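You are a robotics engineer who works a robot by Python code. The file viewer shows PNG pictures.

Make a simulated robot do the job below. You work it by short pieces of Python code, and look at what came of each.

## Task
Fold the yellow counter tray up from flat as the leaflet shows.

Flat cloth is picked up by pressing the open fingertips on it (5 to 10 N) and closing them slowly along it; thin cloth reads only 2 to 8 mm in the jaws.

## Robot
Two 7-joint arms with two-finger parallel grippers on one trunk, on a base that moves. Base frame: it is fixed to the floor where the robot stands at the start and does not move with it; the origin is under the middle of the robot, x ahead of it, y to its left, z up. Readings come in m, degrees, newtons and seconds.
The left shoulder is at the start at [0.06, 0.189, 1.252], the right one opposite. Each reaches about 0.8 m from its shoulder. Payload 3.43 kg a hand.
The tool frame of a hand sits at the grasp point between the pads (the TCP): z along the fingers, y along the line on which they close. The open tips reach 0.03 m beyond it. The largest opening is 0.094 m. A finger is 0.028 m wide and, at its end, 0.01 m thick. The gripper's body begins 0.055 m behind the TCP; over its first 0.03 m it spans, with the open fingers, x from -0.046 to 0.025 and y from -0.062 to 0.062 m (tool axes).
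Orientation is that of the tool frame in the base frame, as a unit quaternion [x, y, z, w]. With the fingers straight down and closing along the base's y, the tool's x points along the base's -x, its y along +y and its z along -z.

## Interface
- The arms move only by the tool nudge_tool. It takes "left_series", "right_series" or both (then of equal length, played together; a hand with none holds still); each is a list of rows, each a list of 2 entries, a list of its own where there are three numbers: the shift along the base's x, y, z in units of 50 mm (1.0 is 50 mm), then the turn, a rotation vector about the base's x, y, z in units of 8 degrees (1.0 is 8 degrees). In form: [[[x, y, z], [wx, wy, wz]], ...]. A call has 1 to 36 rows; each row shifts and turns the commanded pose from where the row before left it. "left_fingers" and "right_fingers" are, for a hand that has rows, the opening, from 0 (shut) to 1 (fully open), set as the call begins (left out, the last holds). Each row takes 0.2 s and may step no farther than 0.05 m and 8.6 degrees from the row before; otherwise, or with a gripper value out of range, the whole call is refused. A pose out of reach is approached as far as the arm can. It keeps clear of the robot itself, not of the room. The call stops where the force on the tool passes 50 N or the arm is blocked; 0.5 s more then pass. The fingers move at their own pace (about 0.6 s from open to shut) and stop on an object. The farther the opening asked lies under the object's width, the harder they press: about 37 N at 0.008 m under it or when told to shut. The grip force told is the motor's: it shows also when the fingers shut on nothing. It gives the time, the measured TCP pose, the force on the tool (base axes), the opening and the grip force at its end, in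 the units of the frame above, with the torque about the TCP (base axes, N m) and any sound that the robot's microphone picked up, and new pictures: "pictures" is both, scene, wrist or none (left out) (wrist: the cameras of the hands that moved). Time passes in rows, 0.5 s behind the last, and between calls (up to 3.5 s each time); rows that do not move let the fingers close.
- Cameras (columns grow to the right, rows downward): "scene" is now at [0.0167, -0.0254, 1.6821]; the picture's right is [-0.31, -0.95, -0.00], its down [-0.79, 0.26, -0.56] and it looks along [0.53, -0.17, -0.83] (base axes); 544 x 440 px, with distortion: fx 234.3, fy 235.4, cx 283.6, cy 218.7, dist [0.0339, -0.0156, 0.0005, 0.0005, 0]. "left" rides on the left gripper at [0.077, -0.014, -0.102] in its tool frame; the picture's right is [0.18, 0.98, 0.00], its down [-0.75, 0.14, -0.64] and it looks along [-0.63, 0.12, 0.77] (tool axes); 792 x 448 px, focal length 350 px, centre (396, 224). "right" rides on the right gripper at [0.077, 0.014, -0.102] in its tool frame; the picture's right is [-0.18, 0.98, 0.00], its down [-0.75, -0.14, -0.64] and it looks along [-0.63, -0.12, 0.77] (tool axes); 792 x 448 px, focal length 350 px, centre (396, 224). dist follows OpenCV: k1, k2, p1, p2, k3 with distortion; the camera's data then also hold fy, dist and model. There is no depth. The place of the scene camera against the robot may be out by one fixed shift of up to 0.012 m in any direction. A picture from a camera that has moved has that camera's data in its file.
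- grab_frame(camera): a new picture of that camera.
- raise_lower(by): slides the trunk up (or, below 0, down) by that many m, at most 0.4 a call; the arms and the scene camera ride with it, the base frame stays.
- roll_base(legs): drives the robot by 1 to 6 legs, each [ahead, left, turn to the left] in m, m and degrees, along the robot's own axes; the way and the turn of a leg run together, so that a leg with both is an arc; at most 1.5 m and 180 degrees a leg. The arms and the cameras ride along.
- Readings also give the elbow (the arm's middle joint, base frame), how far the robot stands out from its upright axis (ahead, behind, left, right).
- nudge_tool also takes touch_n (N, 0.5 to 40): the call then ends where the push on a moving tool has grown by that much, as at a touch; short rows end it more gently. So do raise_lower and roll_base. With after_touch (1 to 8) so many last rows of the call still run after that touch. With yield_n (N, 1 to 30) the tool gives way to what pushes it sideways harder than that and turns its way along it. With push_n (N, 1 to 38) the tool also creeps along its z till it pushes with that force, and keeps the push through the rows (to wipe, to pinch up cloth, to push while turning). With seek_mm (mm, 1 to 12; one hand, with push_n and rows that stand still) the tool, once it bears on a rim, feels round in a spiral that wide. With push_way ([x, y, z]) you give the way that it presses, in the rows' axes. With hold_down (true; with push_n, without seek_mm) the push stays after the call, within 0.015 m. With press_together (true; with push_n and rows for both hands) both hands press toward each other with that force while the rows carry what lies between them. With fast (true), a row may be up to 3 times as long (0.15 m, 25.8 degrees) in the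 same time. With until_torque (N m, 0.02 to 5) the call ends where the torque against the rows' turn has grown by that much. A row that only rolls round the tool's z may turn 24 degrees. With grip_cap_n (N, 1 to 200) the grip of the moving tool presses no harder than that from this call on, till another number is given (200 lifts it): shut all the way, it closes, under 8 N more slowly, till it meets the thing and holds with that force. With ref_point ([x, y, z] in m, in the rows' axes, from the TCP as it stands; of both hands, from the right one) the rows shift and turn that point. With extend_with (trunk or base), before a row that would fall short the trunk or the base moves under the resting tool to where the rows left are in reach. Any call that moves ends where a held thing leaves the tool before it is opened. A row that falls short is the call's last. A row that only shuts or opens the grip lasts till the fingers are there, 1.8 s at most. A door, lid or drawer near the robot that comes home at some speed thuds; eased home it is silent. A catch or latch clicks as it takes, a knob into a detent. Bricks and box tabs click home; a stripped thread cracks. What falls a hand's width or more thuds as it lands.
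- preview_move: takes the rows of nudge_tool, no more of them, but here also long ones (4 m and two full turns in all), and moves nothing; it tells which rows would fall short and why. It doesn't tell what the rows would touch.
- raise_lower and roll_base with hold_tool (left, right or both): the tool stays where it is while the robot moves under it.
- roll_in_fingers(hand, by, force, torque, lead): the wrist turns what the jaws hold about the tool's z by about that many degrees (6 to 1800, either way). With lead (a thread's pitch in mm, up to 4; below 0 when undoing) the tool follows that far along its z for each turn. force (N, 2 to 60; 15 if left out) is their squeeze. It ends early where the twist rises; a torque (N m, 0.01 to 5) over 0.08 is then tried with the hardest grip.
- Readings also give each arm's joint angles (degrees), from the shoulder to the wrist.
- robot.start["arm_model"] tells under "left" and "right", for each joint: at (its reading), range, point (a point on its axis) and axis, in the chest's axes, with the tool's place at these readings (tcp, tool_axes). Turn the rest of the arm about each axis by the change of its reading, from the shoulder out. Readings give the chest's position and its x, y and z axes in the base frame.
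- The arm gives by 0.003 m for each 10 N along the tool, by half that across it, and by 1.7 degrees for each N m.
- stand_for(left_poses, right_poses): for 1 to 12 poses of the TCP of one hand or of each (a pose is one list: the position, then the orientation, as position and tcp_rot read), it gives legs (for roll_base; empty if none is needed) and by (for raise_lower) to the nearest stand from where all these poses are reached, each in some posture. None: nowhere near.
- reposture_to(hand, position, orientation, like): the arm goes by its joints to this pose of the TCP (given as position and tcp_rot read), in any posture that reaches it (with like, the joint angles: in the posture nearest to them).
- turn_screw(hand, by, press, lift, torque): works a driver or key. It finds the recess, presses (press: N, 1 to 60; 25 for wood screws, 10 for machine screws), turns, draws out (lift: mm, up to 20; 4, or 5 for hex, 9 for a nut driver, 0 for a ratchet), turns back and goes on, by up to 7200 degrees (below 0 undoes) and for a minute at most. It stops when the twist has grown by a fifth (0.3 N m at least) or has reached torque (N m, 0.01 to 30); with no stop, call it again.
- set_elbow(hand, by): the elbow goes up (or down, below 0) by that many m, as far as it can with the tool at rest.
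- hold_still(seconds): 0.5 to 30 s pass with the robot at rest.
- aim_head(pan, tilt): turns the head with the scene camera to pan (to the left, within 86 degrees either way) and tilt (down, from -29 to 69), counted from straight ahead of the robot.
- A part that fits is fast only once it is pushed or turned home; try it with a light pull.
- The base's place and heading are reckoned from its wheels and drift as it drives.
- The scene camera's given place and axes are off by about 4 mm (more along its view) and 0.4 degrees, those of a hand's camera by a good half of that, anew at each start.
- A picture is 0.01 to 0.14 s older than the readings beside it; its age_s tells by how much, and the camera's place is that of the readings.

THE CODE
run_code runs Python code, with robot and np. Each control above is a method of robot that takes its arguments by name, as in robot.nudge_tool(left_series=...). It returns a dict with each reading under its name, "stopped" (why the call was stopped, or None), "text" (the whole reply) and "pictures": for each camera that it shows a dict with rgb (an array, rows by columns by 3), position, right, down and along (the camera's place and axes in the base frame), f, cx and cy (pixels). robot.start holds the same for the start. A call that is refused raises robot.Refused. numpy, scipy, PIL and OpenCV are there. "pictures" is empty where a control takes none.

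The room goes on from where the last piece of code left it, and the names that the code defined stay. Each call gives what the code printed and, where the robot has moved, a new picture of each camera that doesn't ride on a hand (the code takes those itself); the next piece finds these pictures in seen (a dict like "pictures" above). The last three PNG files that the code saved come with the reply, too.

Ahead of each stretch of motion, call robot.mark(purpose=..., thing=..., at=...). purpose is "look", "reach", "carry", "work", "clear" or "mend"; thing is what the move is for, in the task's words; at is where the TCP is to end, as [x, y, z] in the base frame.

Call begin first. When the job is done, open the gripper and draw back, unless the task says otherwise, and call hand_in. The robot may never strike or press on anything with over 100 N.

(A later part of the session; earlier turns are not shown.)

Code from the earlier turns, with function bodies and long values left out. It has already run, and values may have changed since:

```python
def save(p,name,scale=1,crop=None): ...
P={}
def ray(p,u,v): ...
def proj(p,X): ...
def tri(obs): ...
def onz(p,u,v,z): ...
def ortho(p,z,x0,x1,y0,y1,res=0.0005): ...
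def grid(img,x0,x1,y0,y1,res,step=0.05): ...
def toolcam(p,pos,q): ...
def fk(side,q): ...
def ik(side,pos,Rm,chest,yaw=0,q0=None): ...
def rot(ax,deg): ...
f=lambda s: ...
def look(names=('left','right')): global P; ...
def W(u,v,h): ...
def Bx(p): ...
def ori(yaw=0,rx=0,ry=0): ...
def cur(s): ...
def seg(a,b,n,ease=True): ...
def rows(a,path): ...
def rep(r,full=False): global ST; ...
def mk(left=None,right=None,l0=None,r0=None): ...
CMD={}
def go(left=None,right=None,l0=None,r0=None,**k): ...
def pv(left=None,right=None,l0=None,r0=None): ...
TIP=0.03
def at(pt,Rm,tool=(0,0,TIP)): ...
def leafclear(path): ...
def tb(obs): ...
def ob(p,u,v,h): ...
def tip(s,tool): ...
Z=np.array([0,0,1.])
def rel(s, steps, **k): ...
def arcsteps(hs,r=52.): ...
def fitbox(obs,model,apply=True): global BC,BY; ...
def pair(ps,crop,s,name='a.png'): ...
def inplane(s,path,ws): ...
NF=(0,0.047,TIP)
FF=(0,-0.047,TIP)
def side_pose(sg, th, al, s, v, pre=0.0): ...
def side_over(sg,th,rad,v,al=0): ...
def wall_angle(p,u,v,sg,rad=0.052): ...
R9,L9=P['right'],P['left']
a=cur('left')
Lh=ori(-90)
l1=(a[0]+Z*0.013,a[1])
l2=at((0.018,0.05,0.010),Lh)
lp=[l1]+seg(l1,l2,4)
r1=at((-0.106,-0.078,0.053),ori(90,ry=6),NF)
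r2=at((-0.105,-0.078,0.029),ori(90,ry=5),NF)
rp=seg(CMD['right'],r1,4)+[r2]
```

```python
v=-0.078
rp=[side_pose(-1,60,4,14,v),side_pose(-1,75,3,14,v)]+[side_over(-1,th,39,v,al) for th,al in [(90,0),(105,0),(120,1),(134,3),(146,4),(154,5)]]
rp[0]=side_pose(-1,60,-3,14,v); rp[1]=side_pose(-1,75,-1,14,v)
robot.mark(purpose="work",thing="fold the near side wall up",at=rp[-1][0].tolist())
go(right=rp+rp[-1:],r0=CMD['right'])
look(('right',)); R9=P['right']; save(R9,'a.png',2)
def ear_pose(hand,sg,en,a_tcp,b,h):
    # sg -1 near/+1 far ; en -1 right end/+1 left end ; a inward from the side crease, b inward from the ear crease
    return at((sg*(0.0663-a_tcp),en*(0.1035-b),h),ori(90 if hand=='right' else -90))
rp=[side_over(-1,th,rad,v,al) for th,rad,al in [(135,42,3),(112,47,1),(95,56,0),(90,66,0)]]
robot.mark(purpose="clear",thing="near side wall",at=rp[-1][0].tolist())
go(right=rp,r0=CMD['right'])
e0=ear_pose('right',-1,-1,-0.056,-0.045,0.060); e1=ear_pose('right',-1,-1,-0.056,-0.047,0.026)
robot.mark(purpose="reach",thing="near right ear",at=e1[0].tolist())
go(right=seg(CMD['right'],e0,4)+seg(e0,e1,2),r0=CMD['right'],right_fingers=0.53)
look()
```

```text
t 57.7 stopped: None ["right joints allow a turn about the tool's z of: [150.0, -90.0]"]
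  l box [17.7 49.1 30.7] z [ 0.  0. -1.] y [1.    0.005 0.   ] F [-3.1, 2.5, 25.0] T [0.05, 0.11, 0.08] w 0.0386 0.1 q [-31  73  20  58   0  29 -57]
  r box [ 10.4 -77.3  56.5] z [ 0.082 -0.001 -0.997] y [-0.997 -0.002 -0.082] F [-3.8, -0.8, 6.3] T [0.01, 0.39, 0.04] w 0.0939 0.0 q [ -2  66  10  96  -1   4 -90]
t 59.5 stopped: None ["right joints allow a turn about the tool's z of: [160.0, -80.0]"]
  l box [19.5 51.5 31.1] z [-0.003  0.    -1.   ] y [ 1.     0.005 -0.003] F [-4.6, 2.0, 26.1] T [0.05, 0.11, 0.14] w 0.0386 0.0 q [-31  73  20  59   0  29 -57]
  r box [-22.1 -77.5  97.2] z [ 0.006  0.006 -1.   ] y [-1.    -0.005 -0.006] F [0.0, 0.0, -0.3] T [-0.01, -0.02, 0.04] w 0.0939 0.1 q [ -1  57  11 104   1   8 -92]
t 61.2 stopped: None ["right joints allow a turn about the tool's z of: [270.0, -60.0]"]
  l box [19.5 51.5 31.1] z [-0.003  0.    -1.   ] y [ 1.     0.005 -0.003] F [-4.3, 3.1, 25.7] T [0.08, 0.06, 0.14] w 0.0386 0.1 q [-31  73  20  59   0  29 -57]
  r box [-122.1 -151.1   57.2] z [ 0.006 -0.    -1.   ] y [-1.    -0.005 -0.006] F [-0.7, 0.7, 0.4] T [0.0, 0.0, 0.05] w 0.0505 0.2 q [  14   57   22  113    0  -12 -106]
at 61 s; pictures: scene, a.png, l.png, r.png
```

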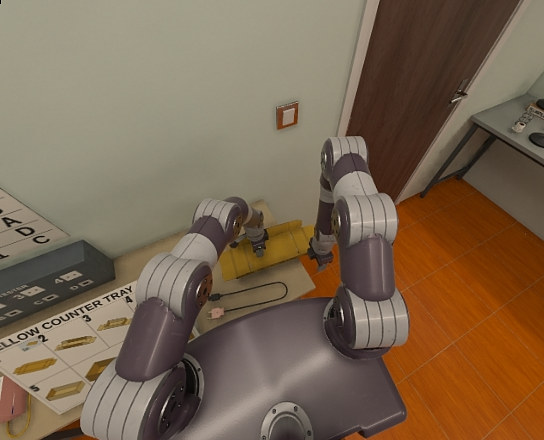

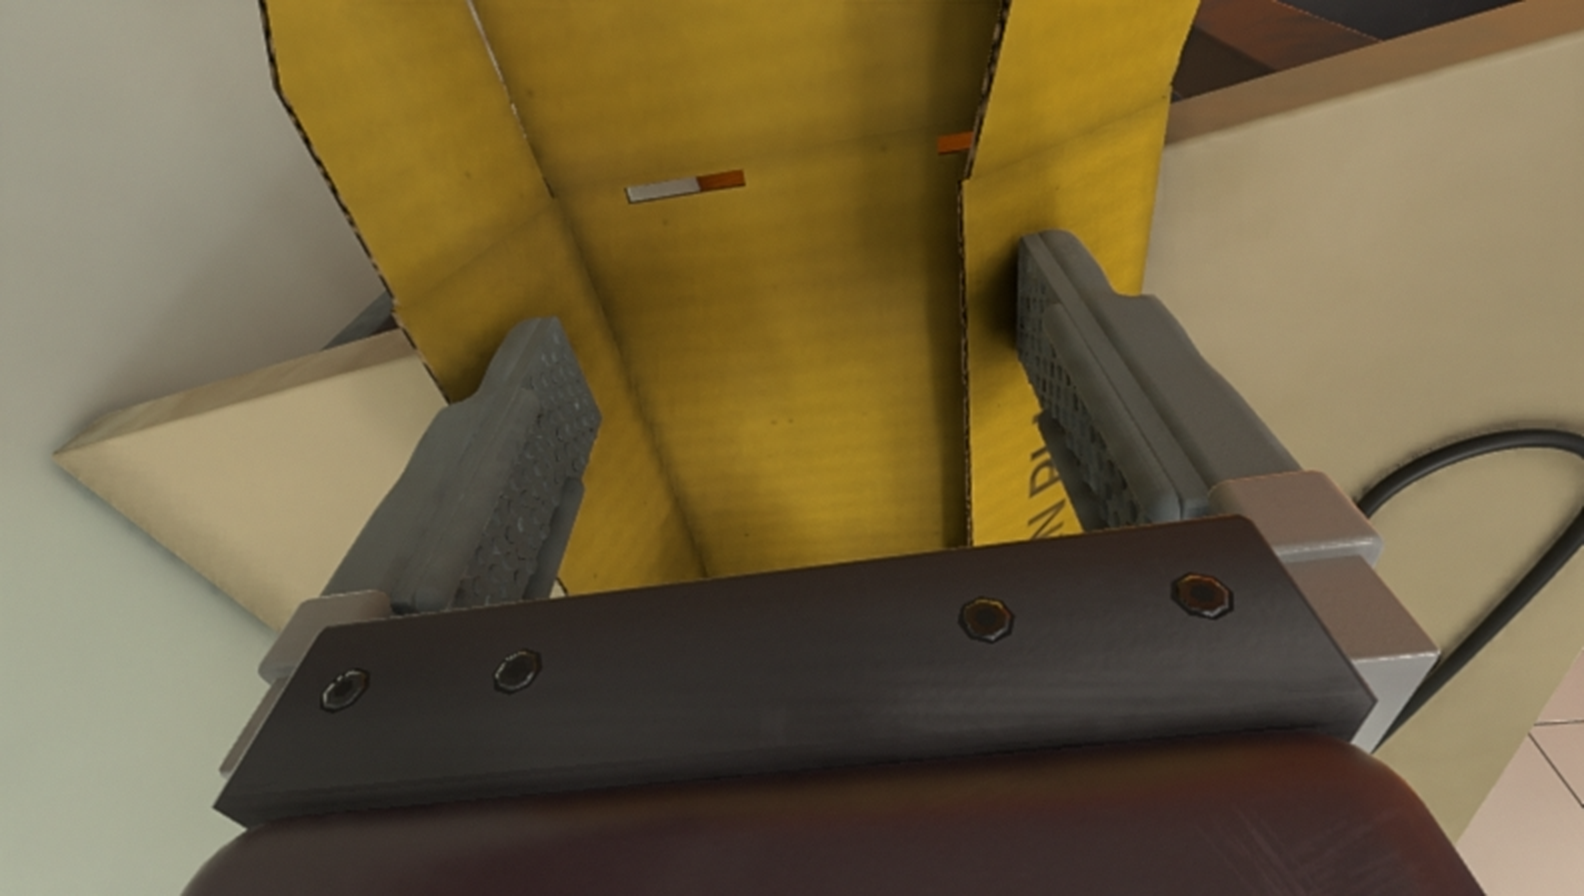

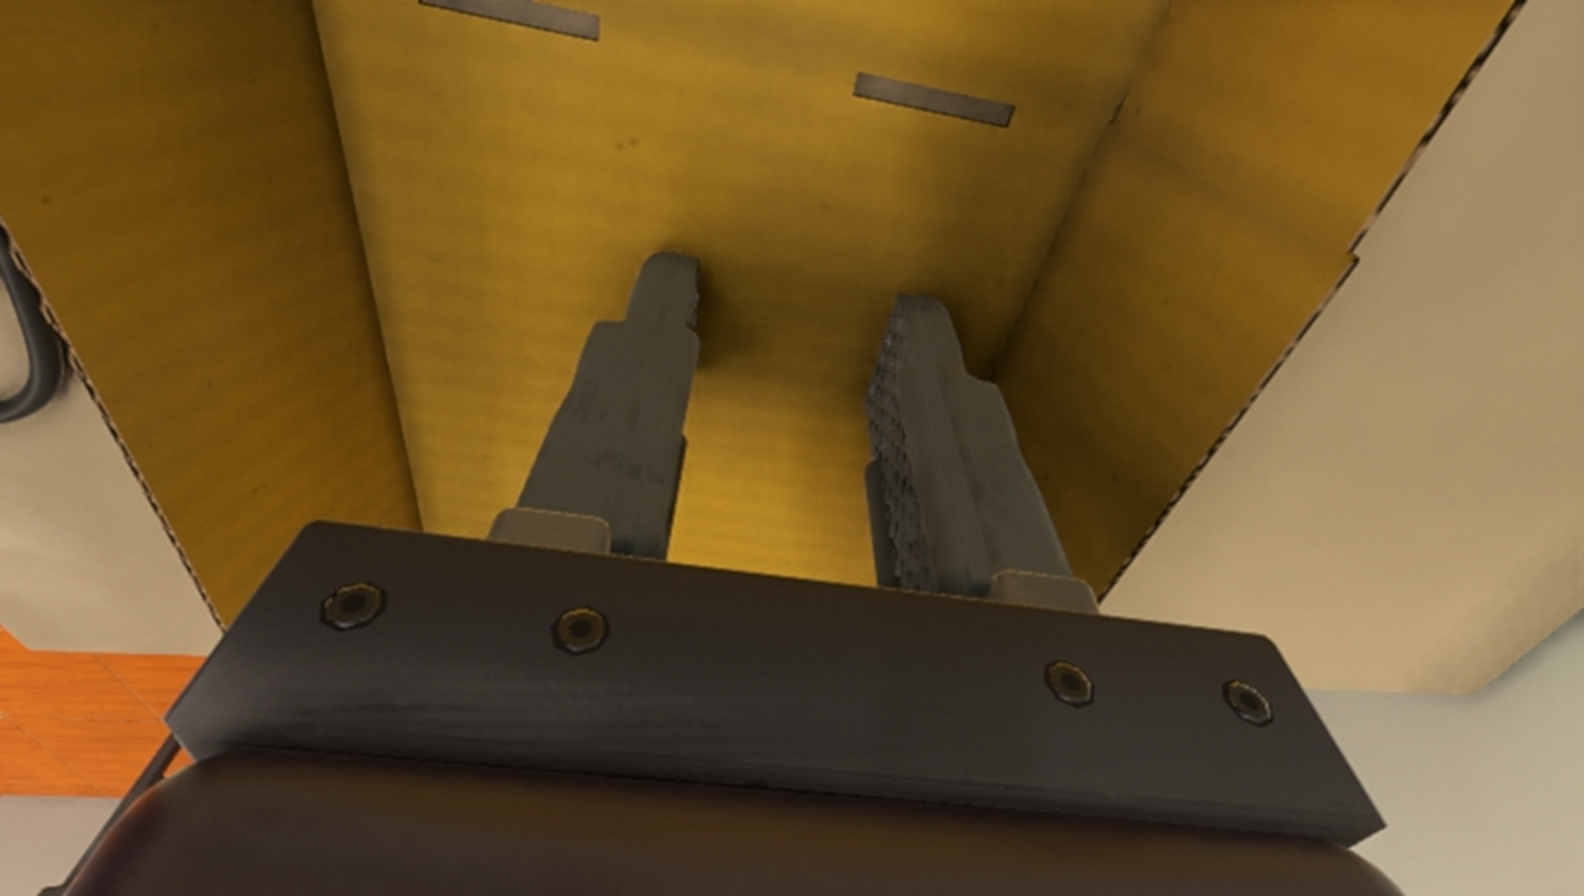

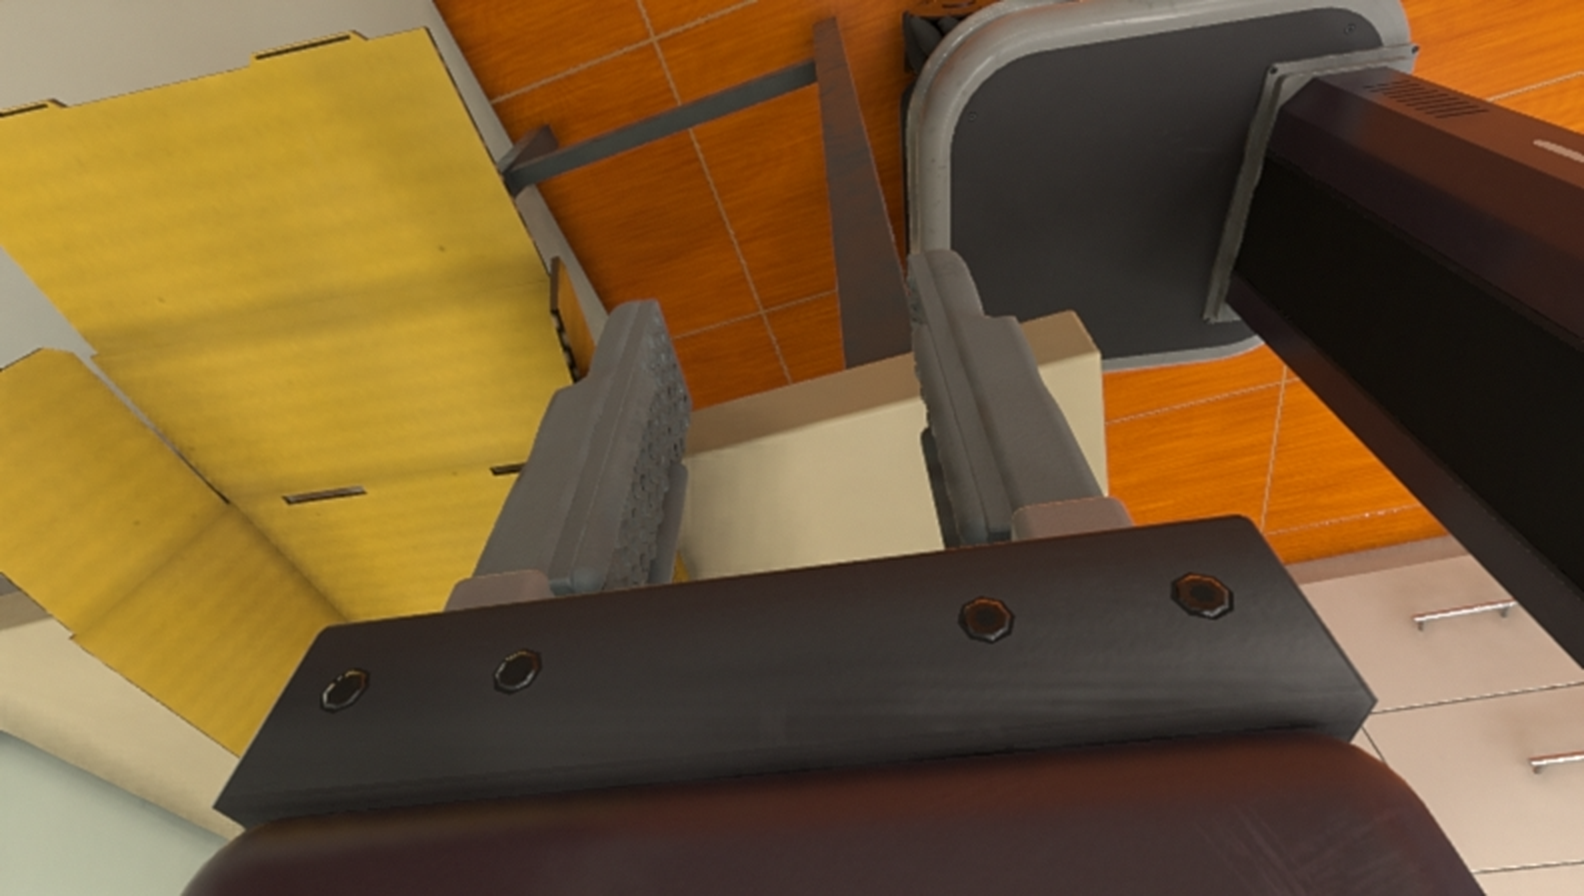

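```python
print(wall_angle(R9,961,181,-1),wall_angle(P['left'],110,420,-1),wall_angle(P['left'],1356,260,1))
def ear_sweep(hand,sg,en,h=0.026):
    o=[]
    for ph in (-10,15,40,65,88):
        t=np.radians(ph); ca,cb=0.036*np.sin(t),-0.036*np.cos(t)
        o.append(ear_pose(hand,sg,en,ca-0.010-0.025,cb-0.014,h))
    o+= [ear_pose(hand,sg,en,a,b,h) for a,b in [(0.002,0.0),(0.001,0.014),(-0.003,0.025)]]
    return o
rp=ear_sweep('right',-1,-1)
robot.mark(purpose="work",thing="fold the near right ear in",at=rp[-1][0].tolist())
go(right=rp,r0=CMD['right'])
look(('right',))
```

```text
[(145.8, -105.7), (-135.8, -81.0)] [(70.2, 45.6), (23.4, 17.6)] [(73.6, 103.9), (12.1, 92.5)]
t 63.8 stopped: None ["right joints allow a turn about the tool's z of: [360.0, -240.0]"]
  l box [19.6 51.3 31.1] z [-0.003  0.    -1.   ] y [ 1.     0.005 -0.003] F [-4.2, 2.0, 25.2] T [0.07, 0.1, 0.1] w 0.0386 0.1 q [-31  73  20  59   0  29 -57]
  r box [-68.4 -77.8  57.1] z [ 0.007 -0.002 -1.   ] y [-1.    -0.002 -0.007] F [-0.5, -0.5, 0.0] T [0.0, 0.01, -0.04] w 0.0505 0.1 q [ -1  59  19 105   2  -3 -93]
at 64 s; pictures: scene, r.png
```

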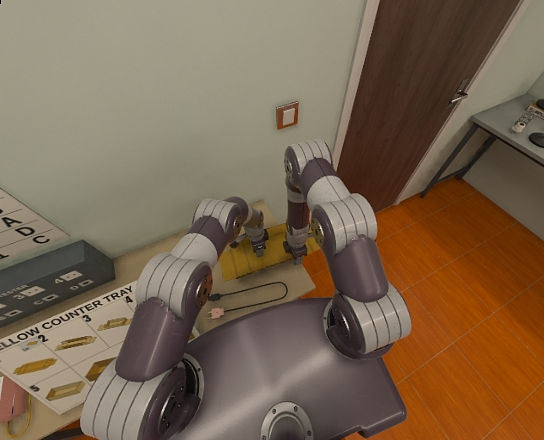

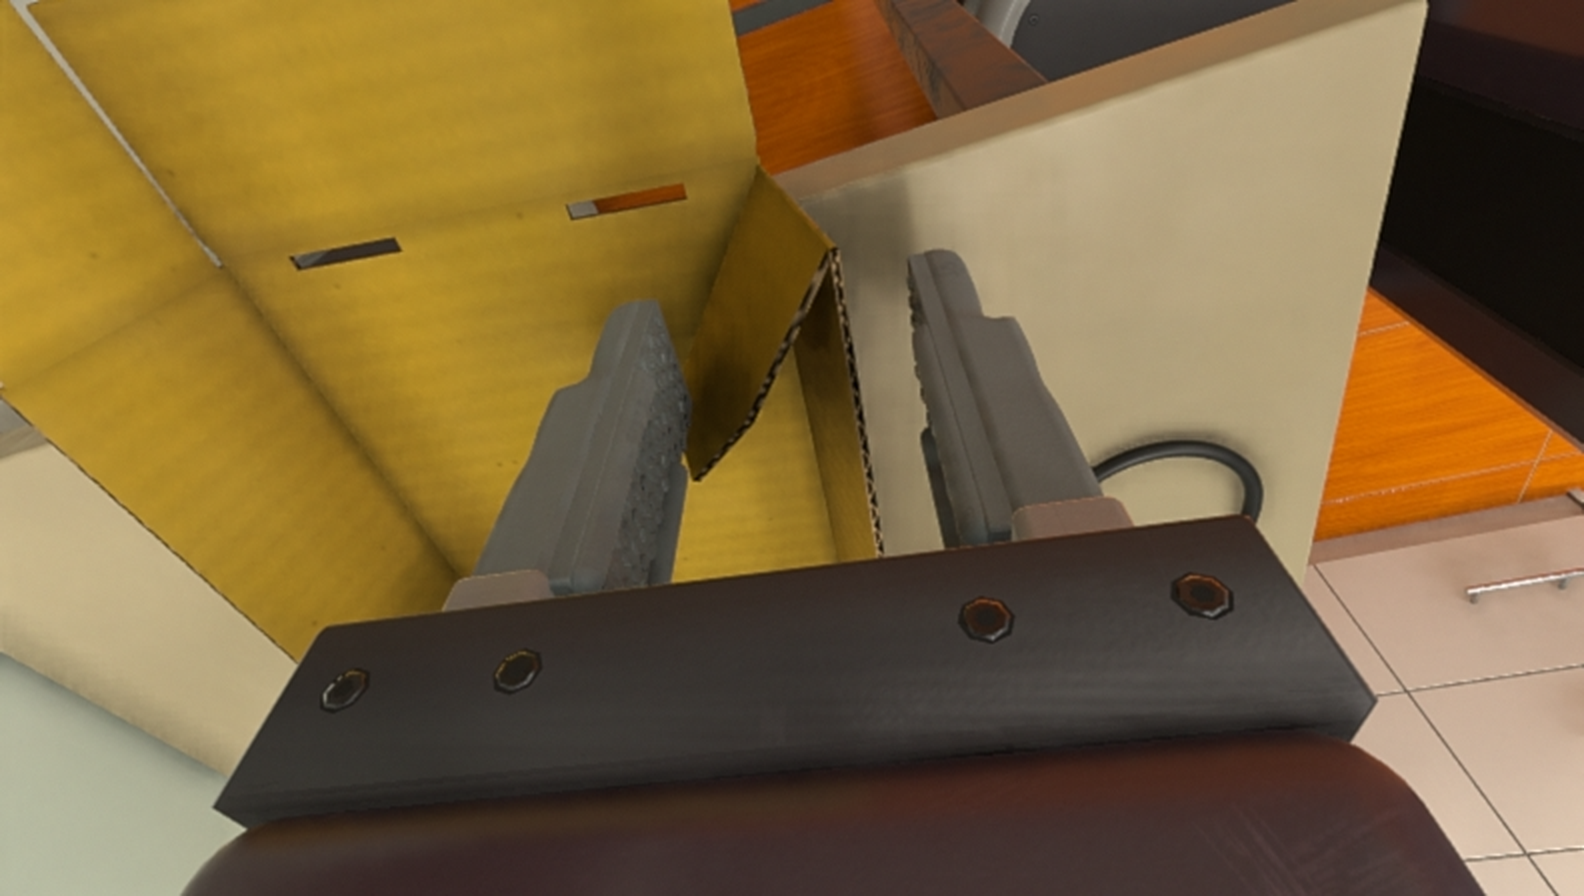

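```python
c=ear_pose('right',-1,-1,-0.002,0.025,0.026)
robot.mark(purpose="work",thing="crease the near right ear",at=c[0].tolist())
go(right=[c]*2,r0=CMD['right'],right_fingers=0.135,grip_cap_n=8)
look(('right',)); R9=P['right']; save(R9,'a.png',2)
rp=[ear_pose('right',-1,-1,a,b,h) for a,b,h in [(0.0,0.022,0.027),(0.004,0.008,0.034),(0.008,-0.008,0.048),(0.014,-0.018,0.068)]]
e0=ear_pose('right',1,-1,-0.058,-0.045,0.064); e1=ear_pose('right',1,-1,-0.058,-0.047,0.026)
rp+=seg(rp[-1],e0,6)+seg(e0,e1,2)
pv(right=rp,r0=CMD['right'])
```

```text
t 64.6 stopped: None ["right joints allow a turn about the tool's z of: [360.0, -240.0]"]
  l box [19.6 51.3 31.1] z [-0.003 -0.003 -1.   ] y [ 1.     0.005 -0.003] F [-4.1, 1.6, 26.4] T [0.04, 0.09, 0.12] w 0.0386 0.2 q [-31  73  20  59   0  29 -57]
  r box [-67.9 -78.3  56.5] z [ 0.01  -0.002 -1.   ] y [-1.    -0.002 -0.01 ] F [0.6, -0.6, 0.9] T [0.02, 0.01, -0.01] w 0.0383 0.2 q [ -1  59  19 105   1  -3 -92]
every row is in reach
at 66 s; pictures: scene, r.png, a.png
```

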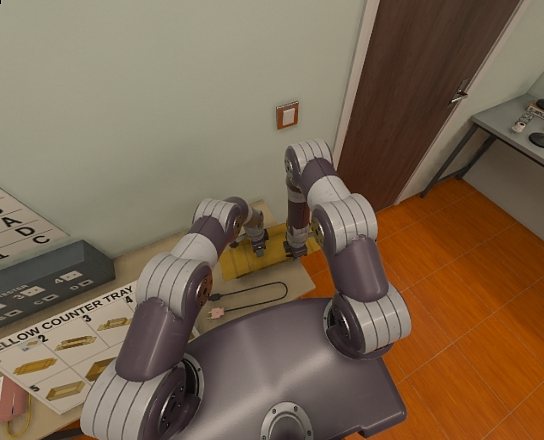

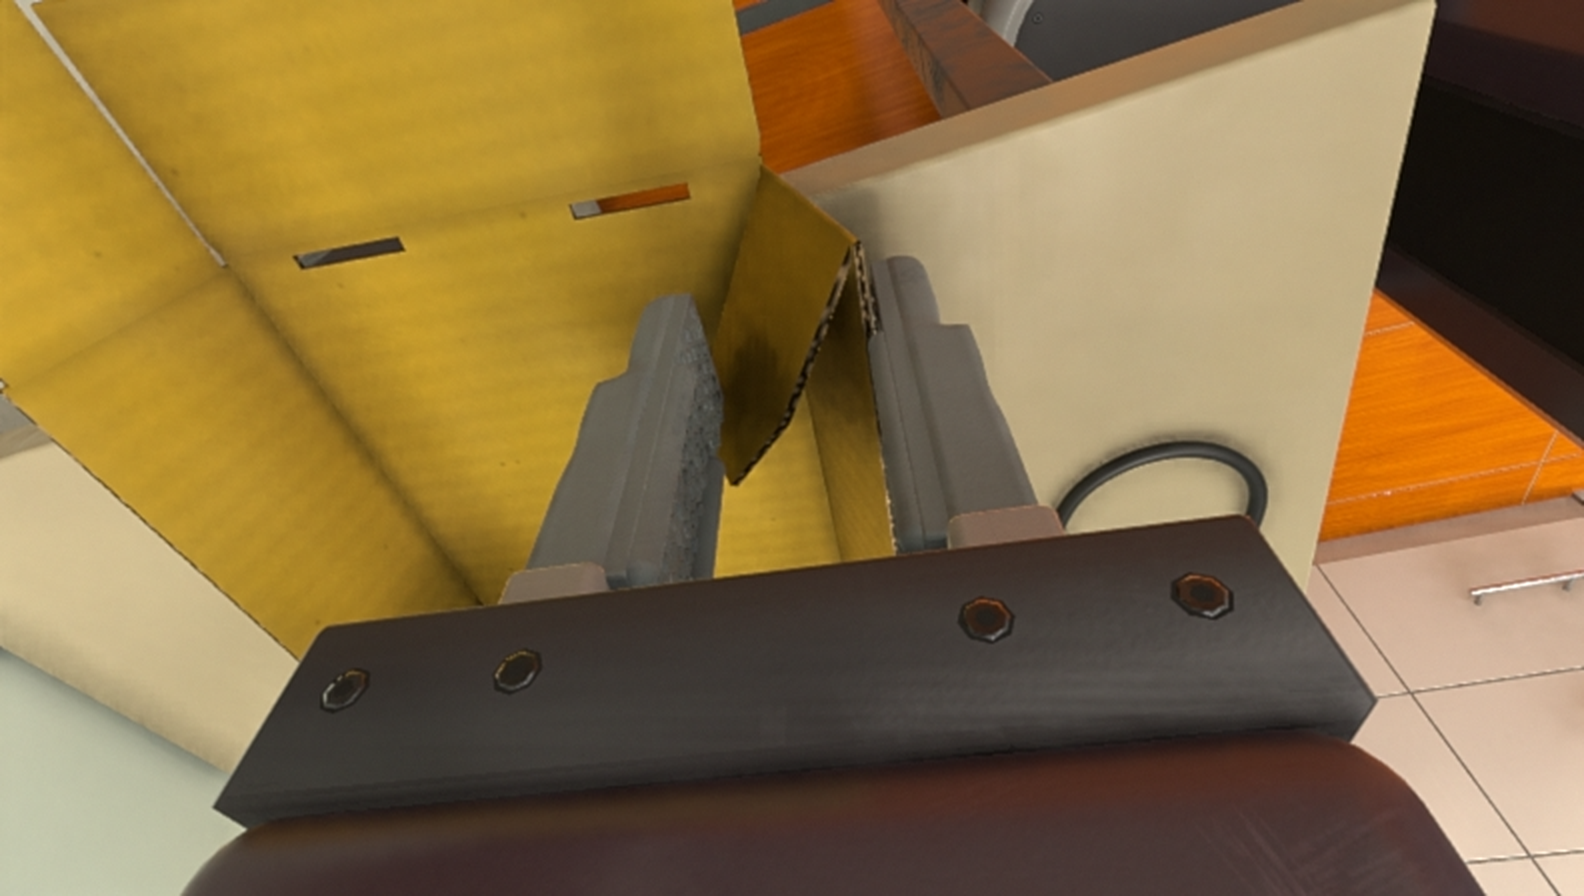

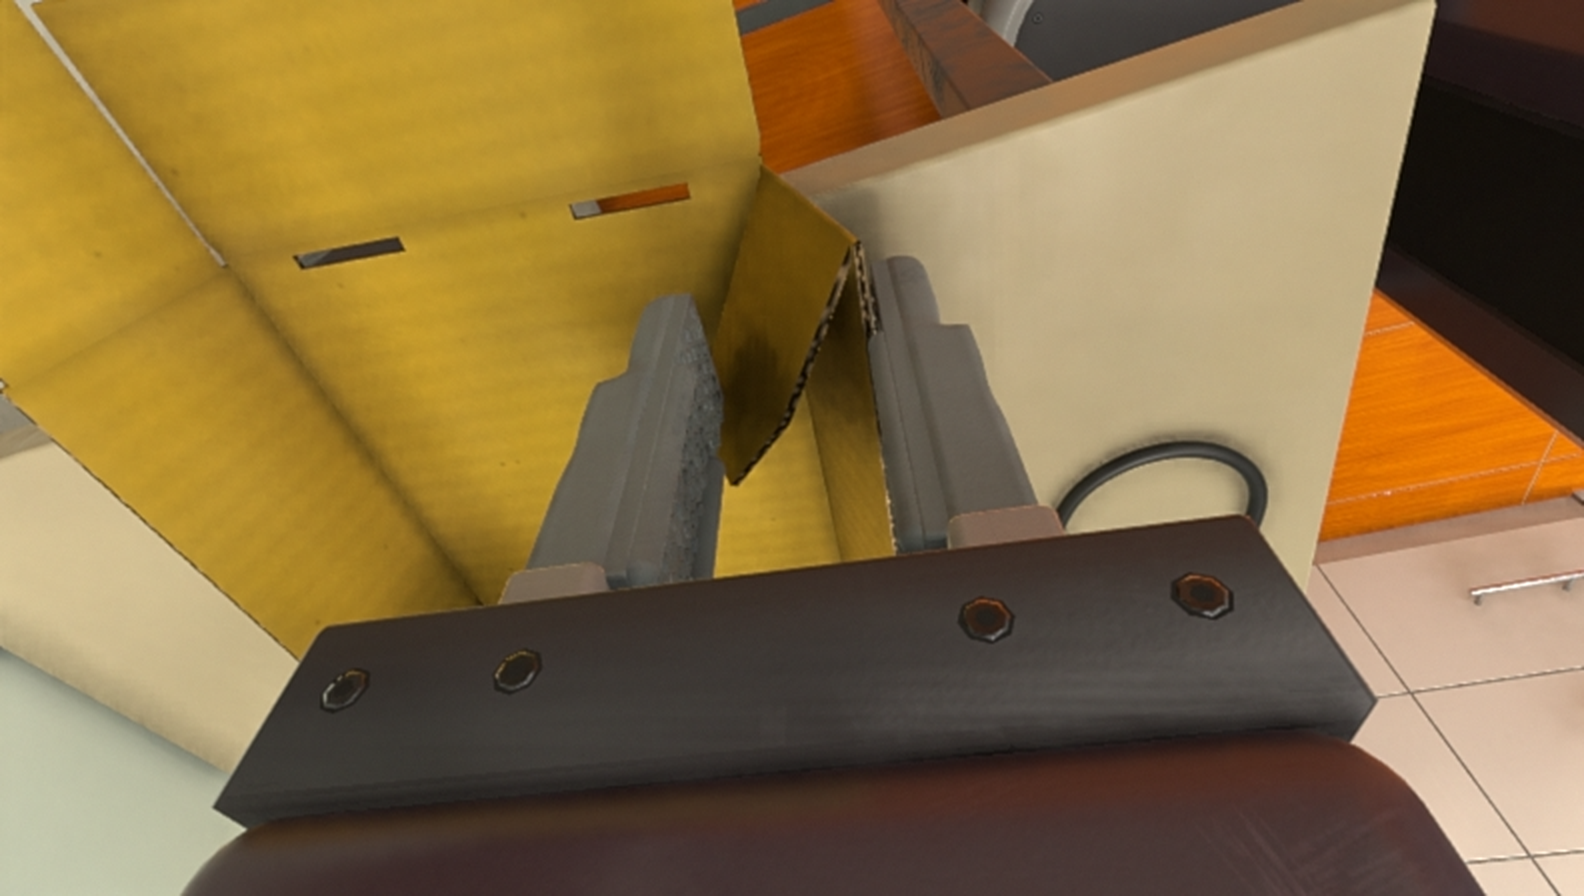

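```python
r=robot.grab_frame(camera='right'); print(r['text']); save(r['pictures']['right'],'r.png',2)
```

```text
taken
at 66 s; pictures: r.png
```

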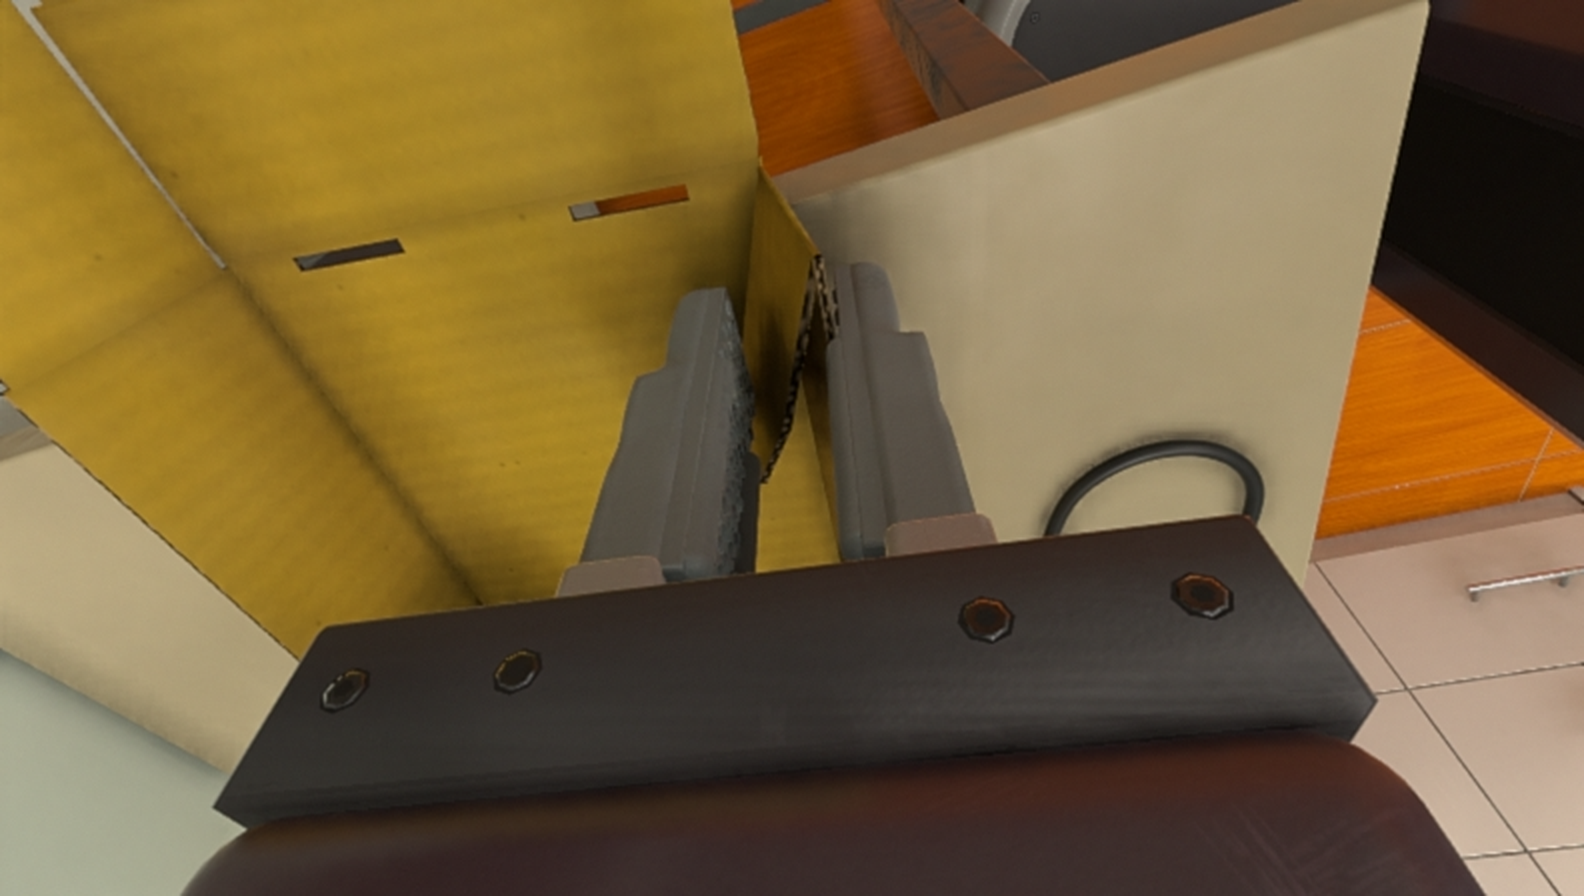

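```python
rep(robot.hold_still(seconds=0.5)); look(('right',)); R9=P['right']
```

```text
t 66.3 stopped: None []
  l box [19.7 51.3 31.1] z [-0.    -0.003 -1.   ] y [ 1.     0.005 -0.   ] F [-4.2, 0.7, 25.4] T [0.04, 0.1, 0.08] w 0.0386 0.1 q [-31  73  20  59   0  29 -57]
  r box [-68.1 -78.1  56.8] z [ 0.013  0.001 -1.   ] y [-1.    -0.002 -0.013] F [-0.7, 0.6, 0.7] T [0.05, -0.02, -0.03] w 0.0121 0.2 q [ -1  59  19 105  -1  -3 -90]
at 66 s; pictures: scene, r.png
```

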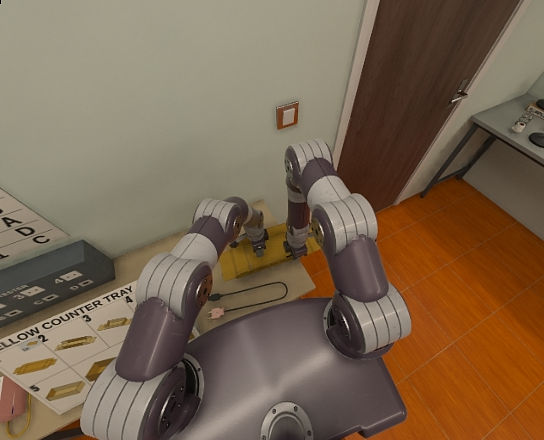

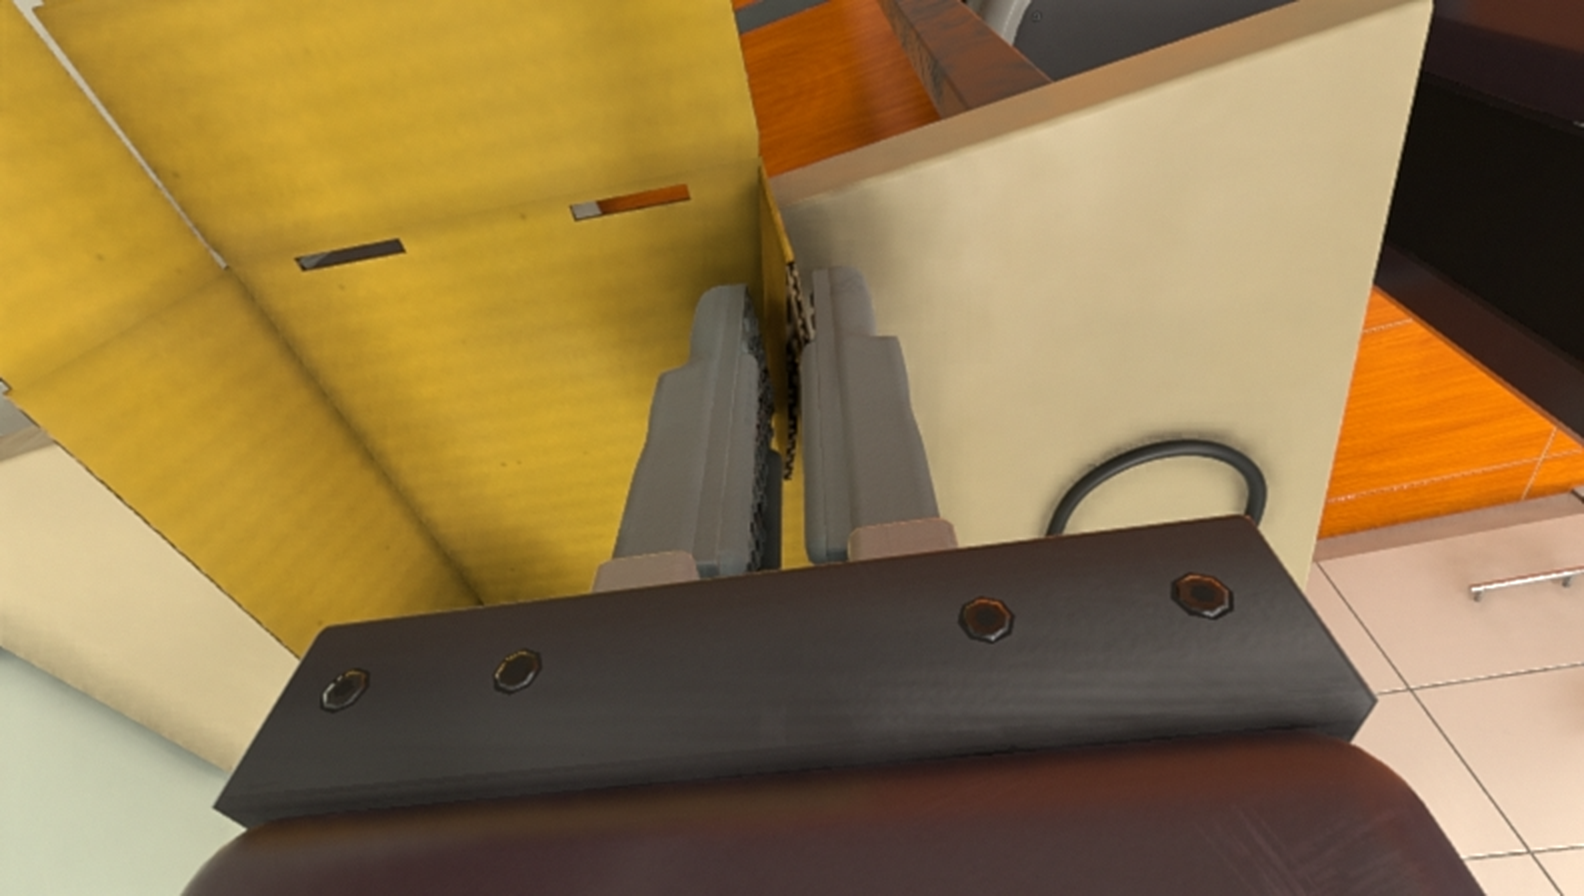

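```python
robot.mark(purpose="clear",thing="near right ear",at=rp[3][0].tolist())
go(right=rp[:4],r0=CMD['right'],right_fingers=0.53,grip_cap_n=200)
look(('right',))
```

```text
t 67.6 stopped: None ["right joints allow a turn about the tool's z of: [280.0, -80.0]"]
  l box [19.8 51.3 31.1] z [ 0.  0. -1.] y [1.    0.005 0.   ] F [-3.6, 1.6, 25.1] T [0.04, 0.05, 0.06] w 0.0386 0.1 q [-31  73  20  58   0  29 -57]
  r box [ -51.4 -122.4  100.7] z [ 0.014 -0.    -1.   ] y [-1.    -0.002 -0.014] F [0.8, 0.1, 0.5] T [0.0, -0.02, 0.0] w 0.05 0.0 q [   6   53   15  108    2    3 -100]
at 68 s; pictures: scene, r.png
```

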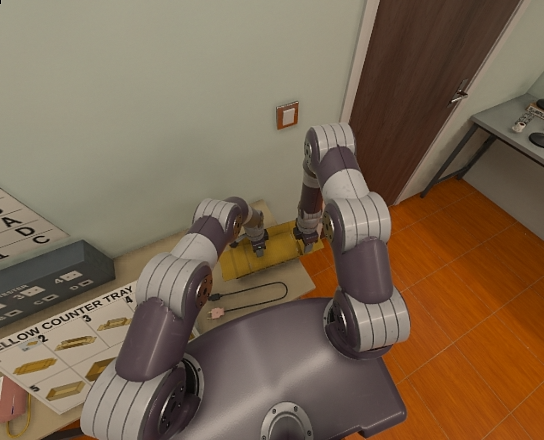

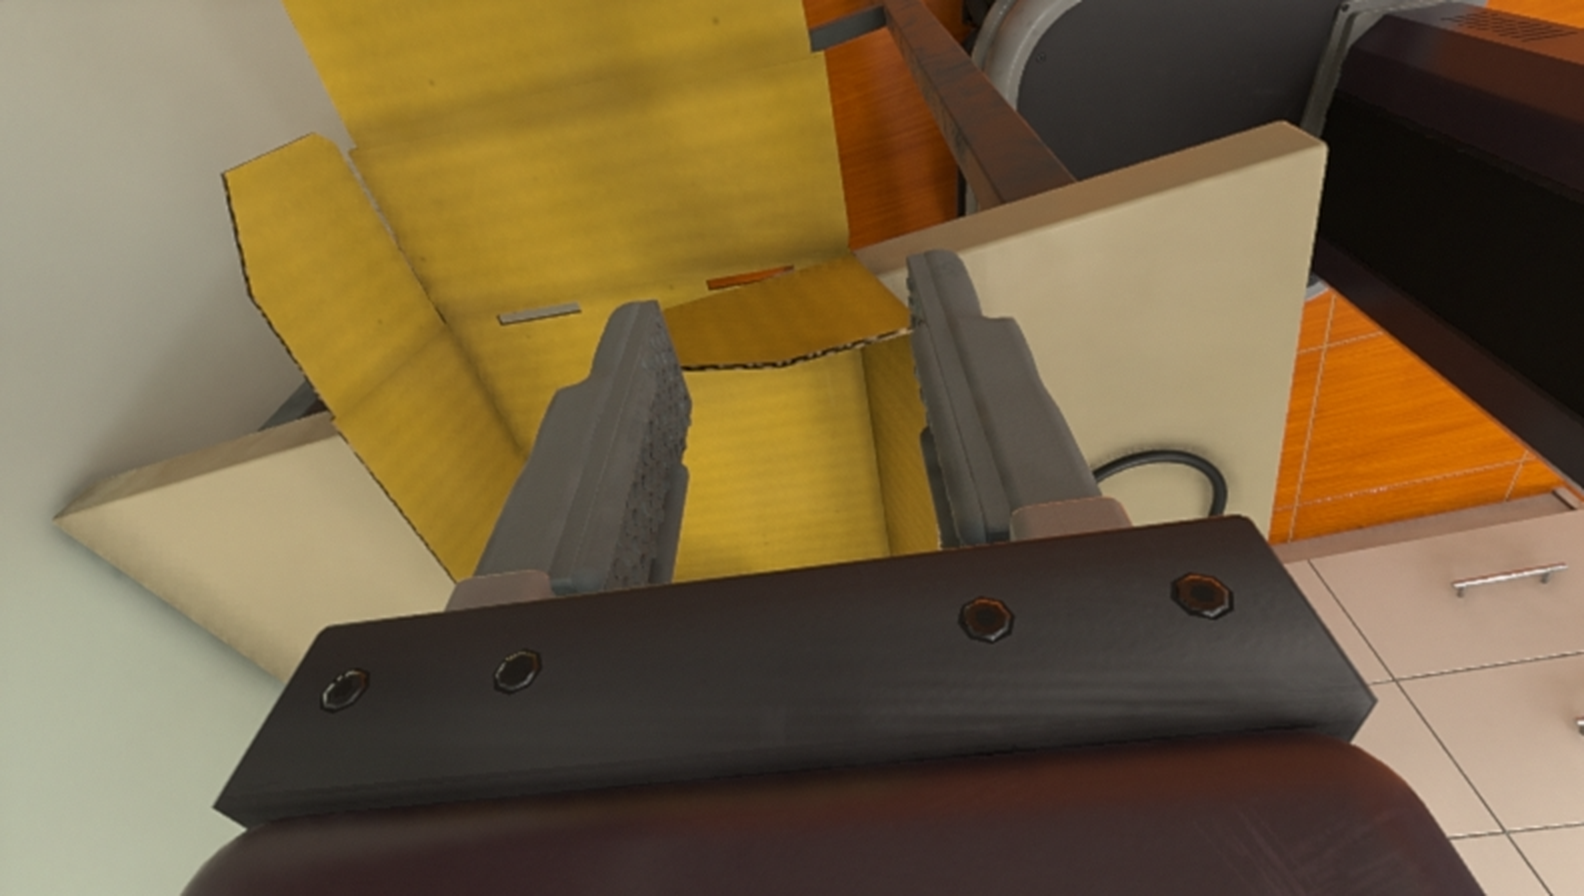

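```python
Rprev=P['right']
robot.mark(purpose="reach",thing="far right ear",at=rp[-1][0].tolist())
go(right=rp[4:],r0=CMD['right'])
sw=ear_sweep('right',1,-1)
robot.mark(purpose="work",thing="fold the far right ear in",at=sw[-1][0].tolist())
go(right=sw,r0=CMD['right'])
look(('right',)); save(P['right'],'a.png',2)
go(right=[CMD['right']],r0=CMD['right'],right_fingers=0.14)
look(('right',))
```

```text
t 69.9 stopped: None ["right joints allow a turn about the tool's z of: [270.0, -70.0]"]
  l box [19.7 49.3 30.7] z [-0.003  0.    -1.   ] y [ 1.     0.005 -0.003] F [-5.2, 1.9, 26.0] T [0.06, 0.08, 0.11] w 0.0386 0.1 q [-31  73  20  59   0  29 -57]
  r box [ 125.2 -150.8   55.8] z [ 0.01   0.001 -1.   ] y [-1.    -0.002 -0.01 ] F [0.0, 0.0, -0.4] T [0.01, -0.02, -0.03] w 0.05 0.0 q [  7  85  -2  57   0  39 -99]
t 71.8 stopped: None ["right joints allow a turn about the tool's z of: [140.0, -80.0]"]
  l box [19.8 49.3 30.7] z [-0.003 -0.003 -1.   ] y [ 1.     0.004 -0.003] F [-3.3, 1.4, 25.2] T [0.06, 0.07, 0.1] w 0.0386 0.1 q [-31  73  20  59   0  29 -57]
  r box [ 69.4 -79.   56.4] z [ 0.011 -0.    -1.   ] y [-1.    -0.002 -0.011] F [0.1, -0.6, 0.3] T [-0.04, -0.02, 0.01] w 0.05 0.1 q [ -1  72   7  76   0  24 -91]
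t 72.4 stopped: None ["right joints allow a turn about the tool's z of: [140.0, -80.0]"]
  l box [19.8 49.3 30.7] z [-0.    -0.003 -1.   ] y [ 1.     0.004 -0.   ] F [-5.0, 0.3, 25.5] T [0.07, 0.07, 0.08] w 0.0386 0.0 q [-31  73  20  59   0  29 -57]
  r box [ 69.4 -79.4  56.5] z [ 0.011 -0.    -1.   ] y [-1.    -0.002 -0.011] F [0.6, 0.9, 1.2] T [-0.03, -0.02, 0.01] w 0.013 0.4 q [ -1  72   7  76   0  24 -91]
at 72 s; pictures: scene, a.png, r.png
```

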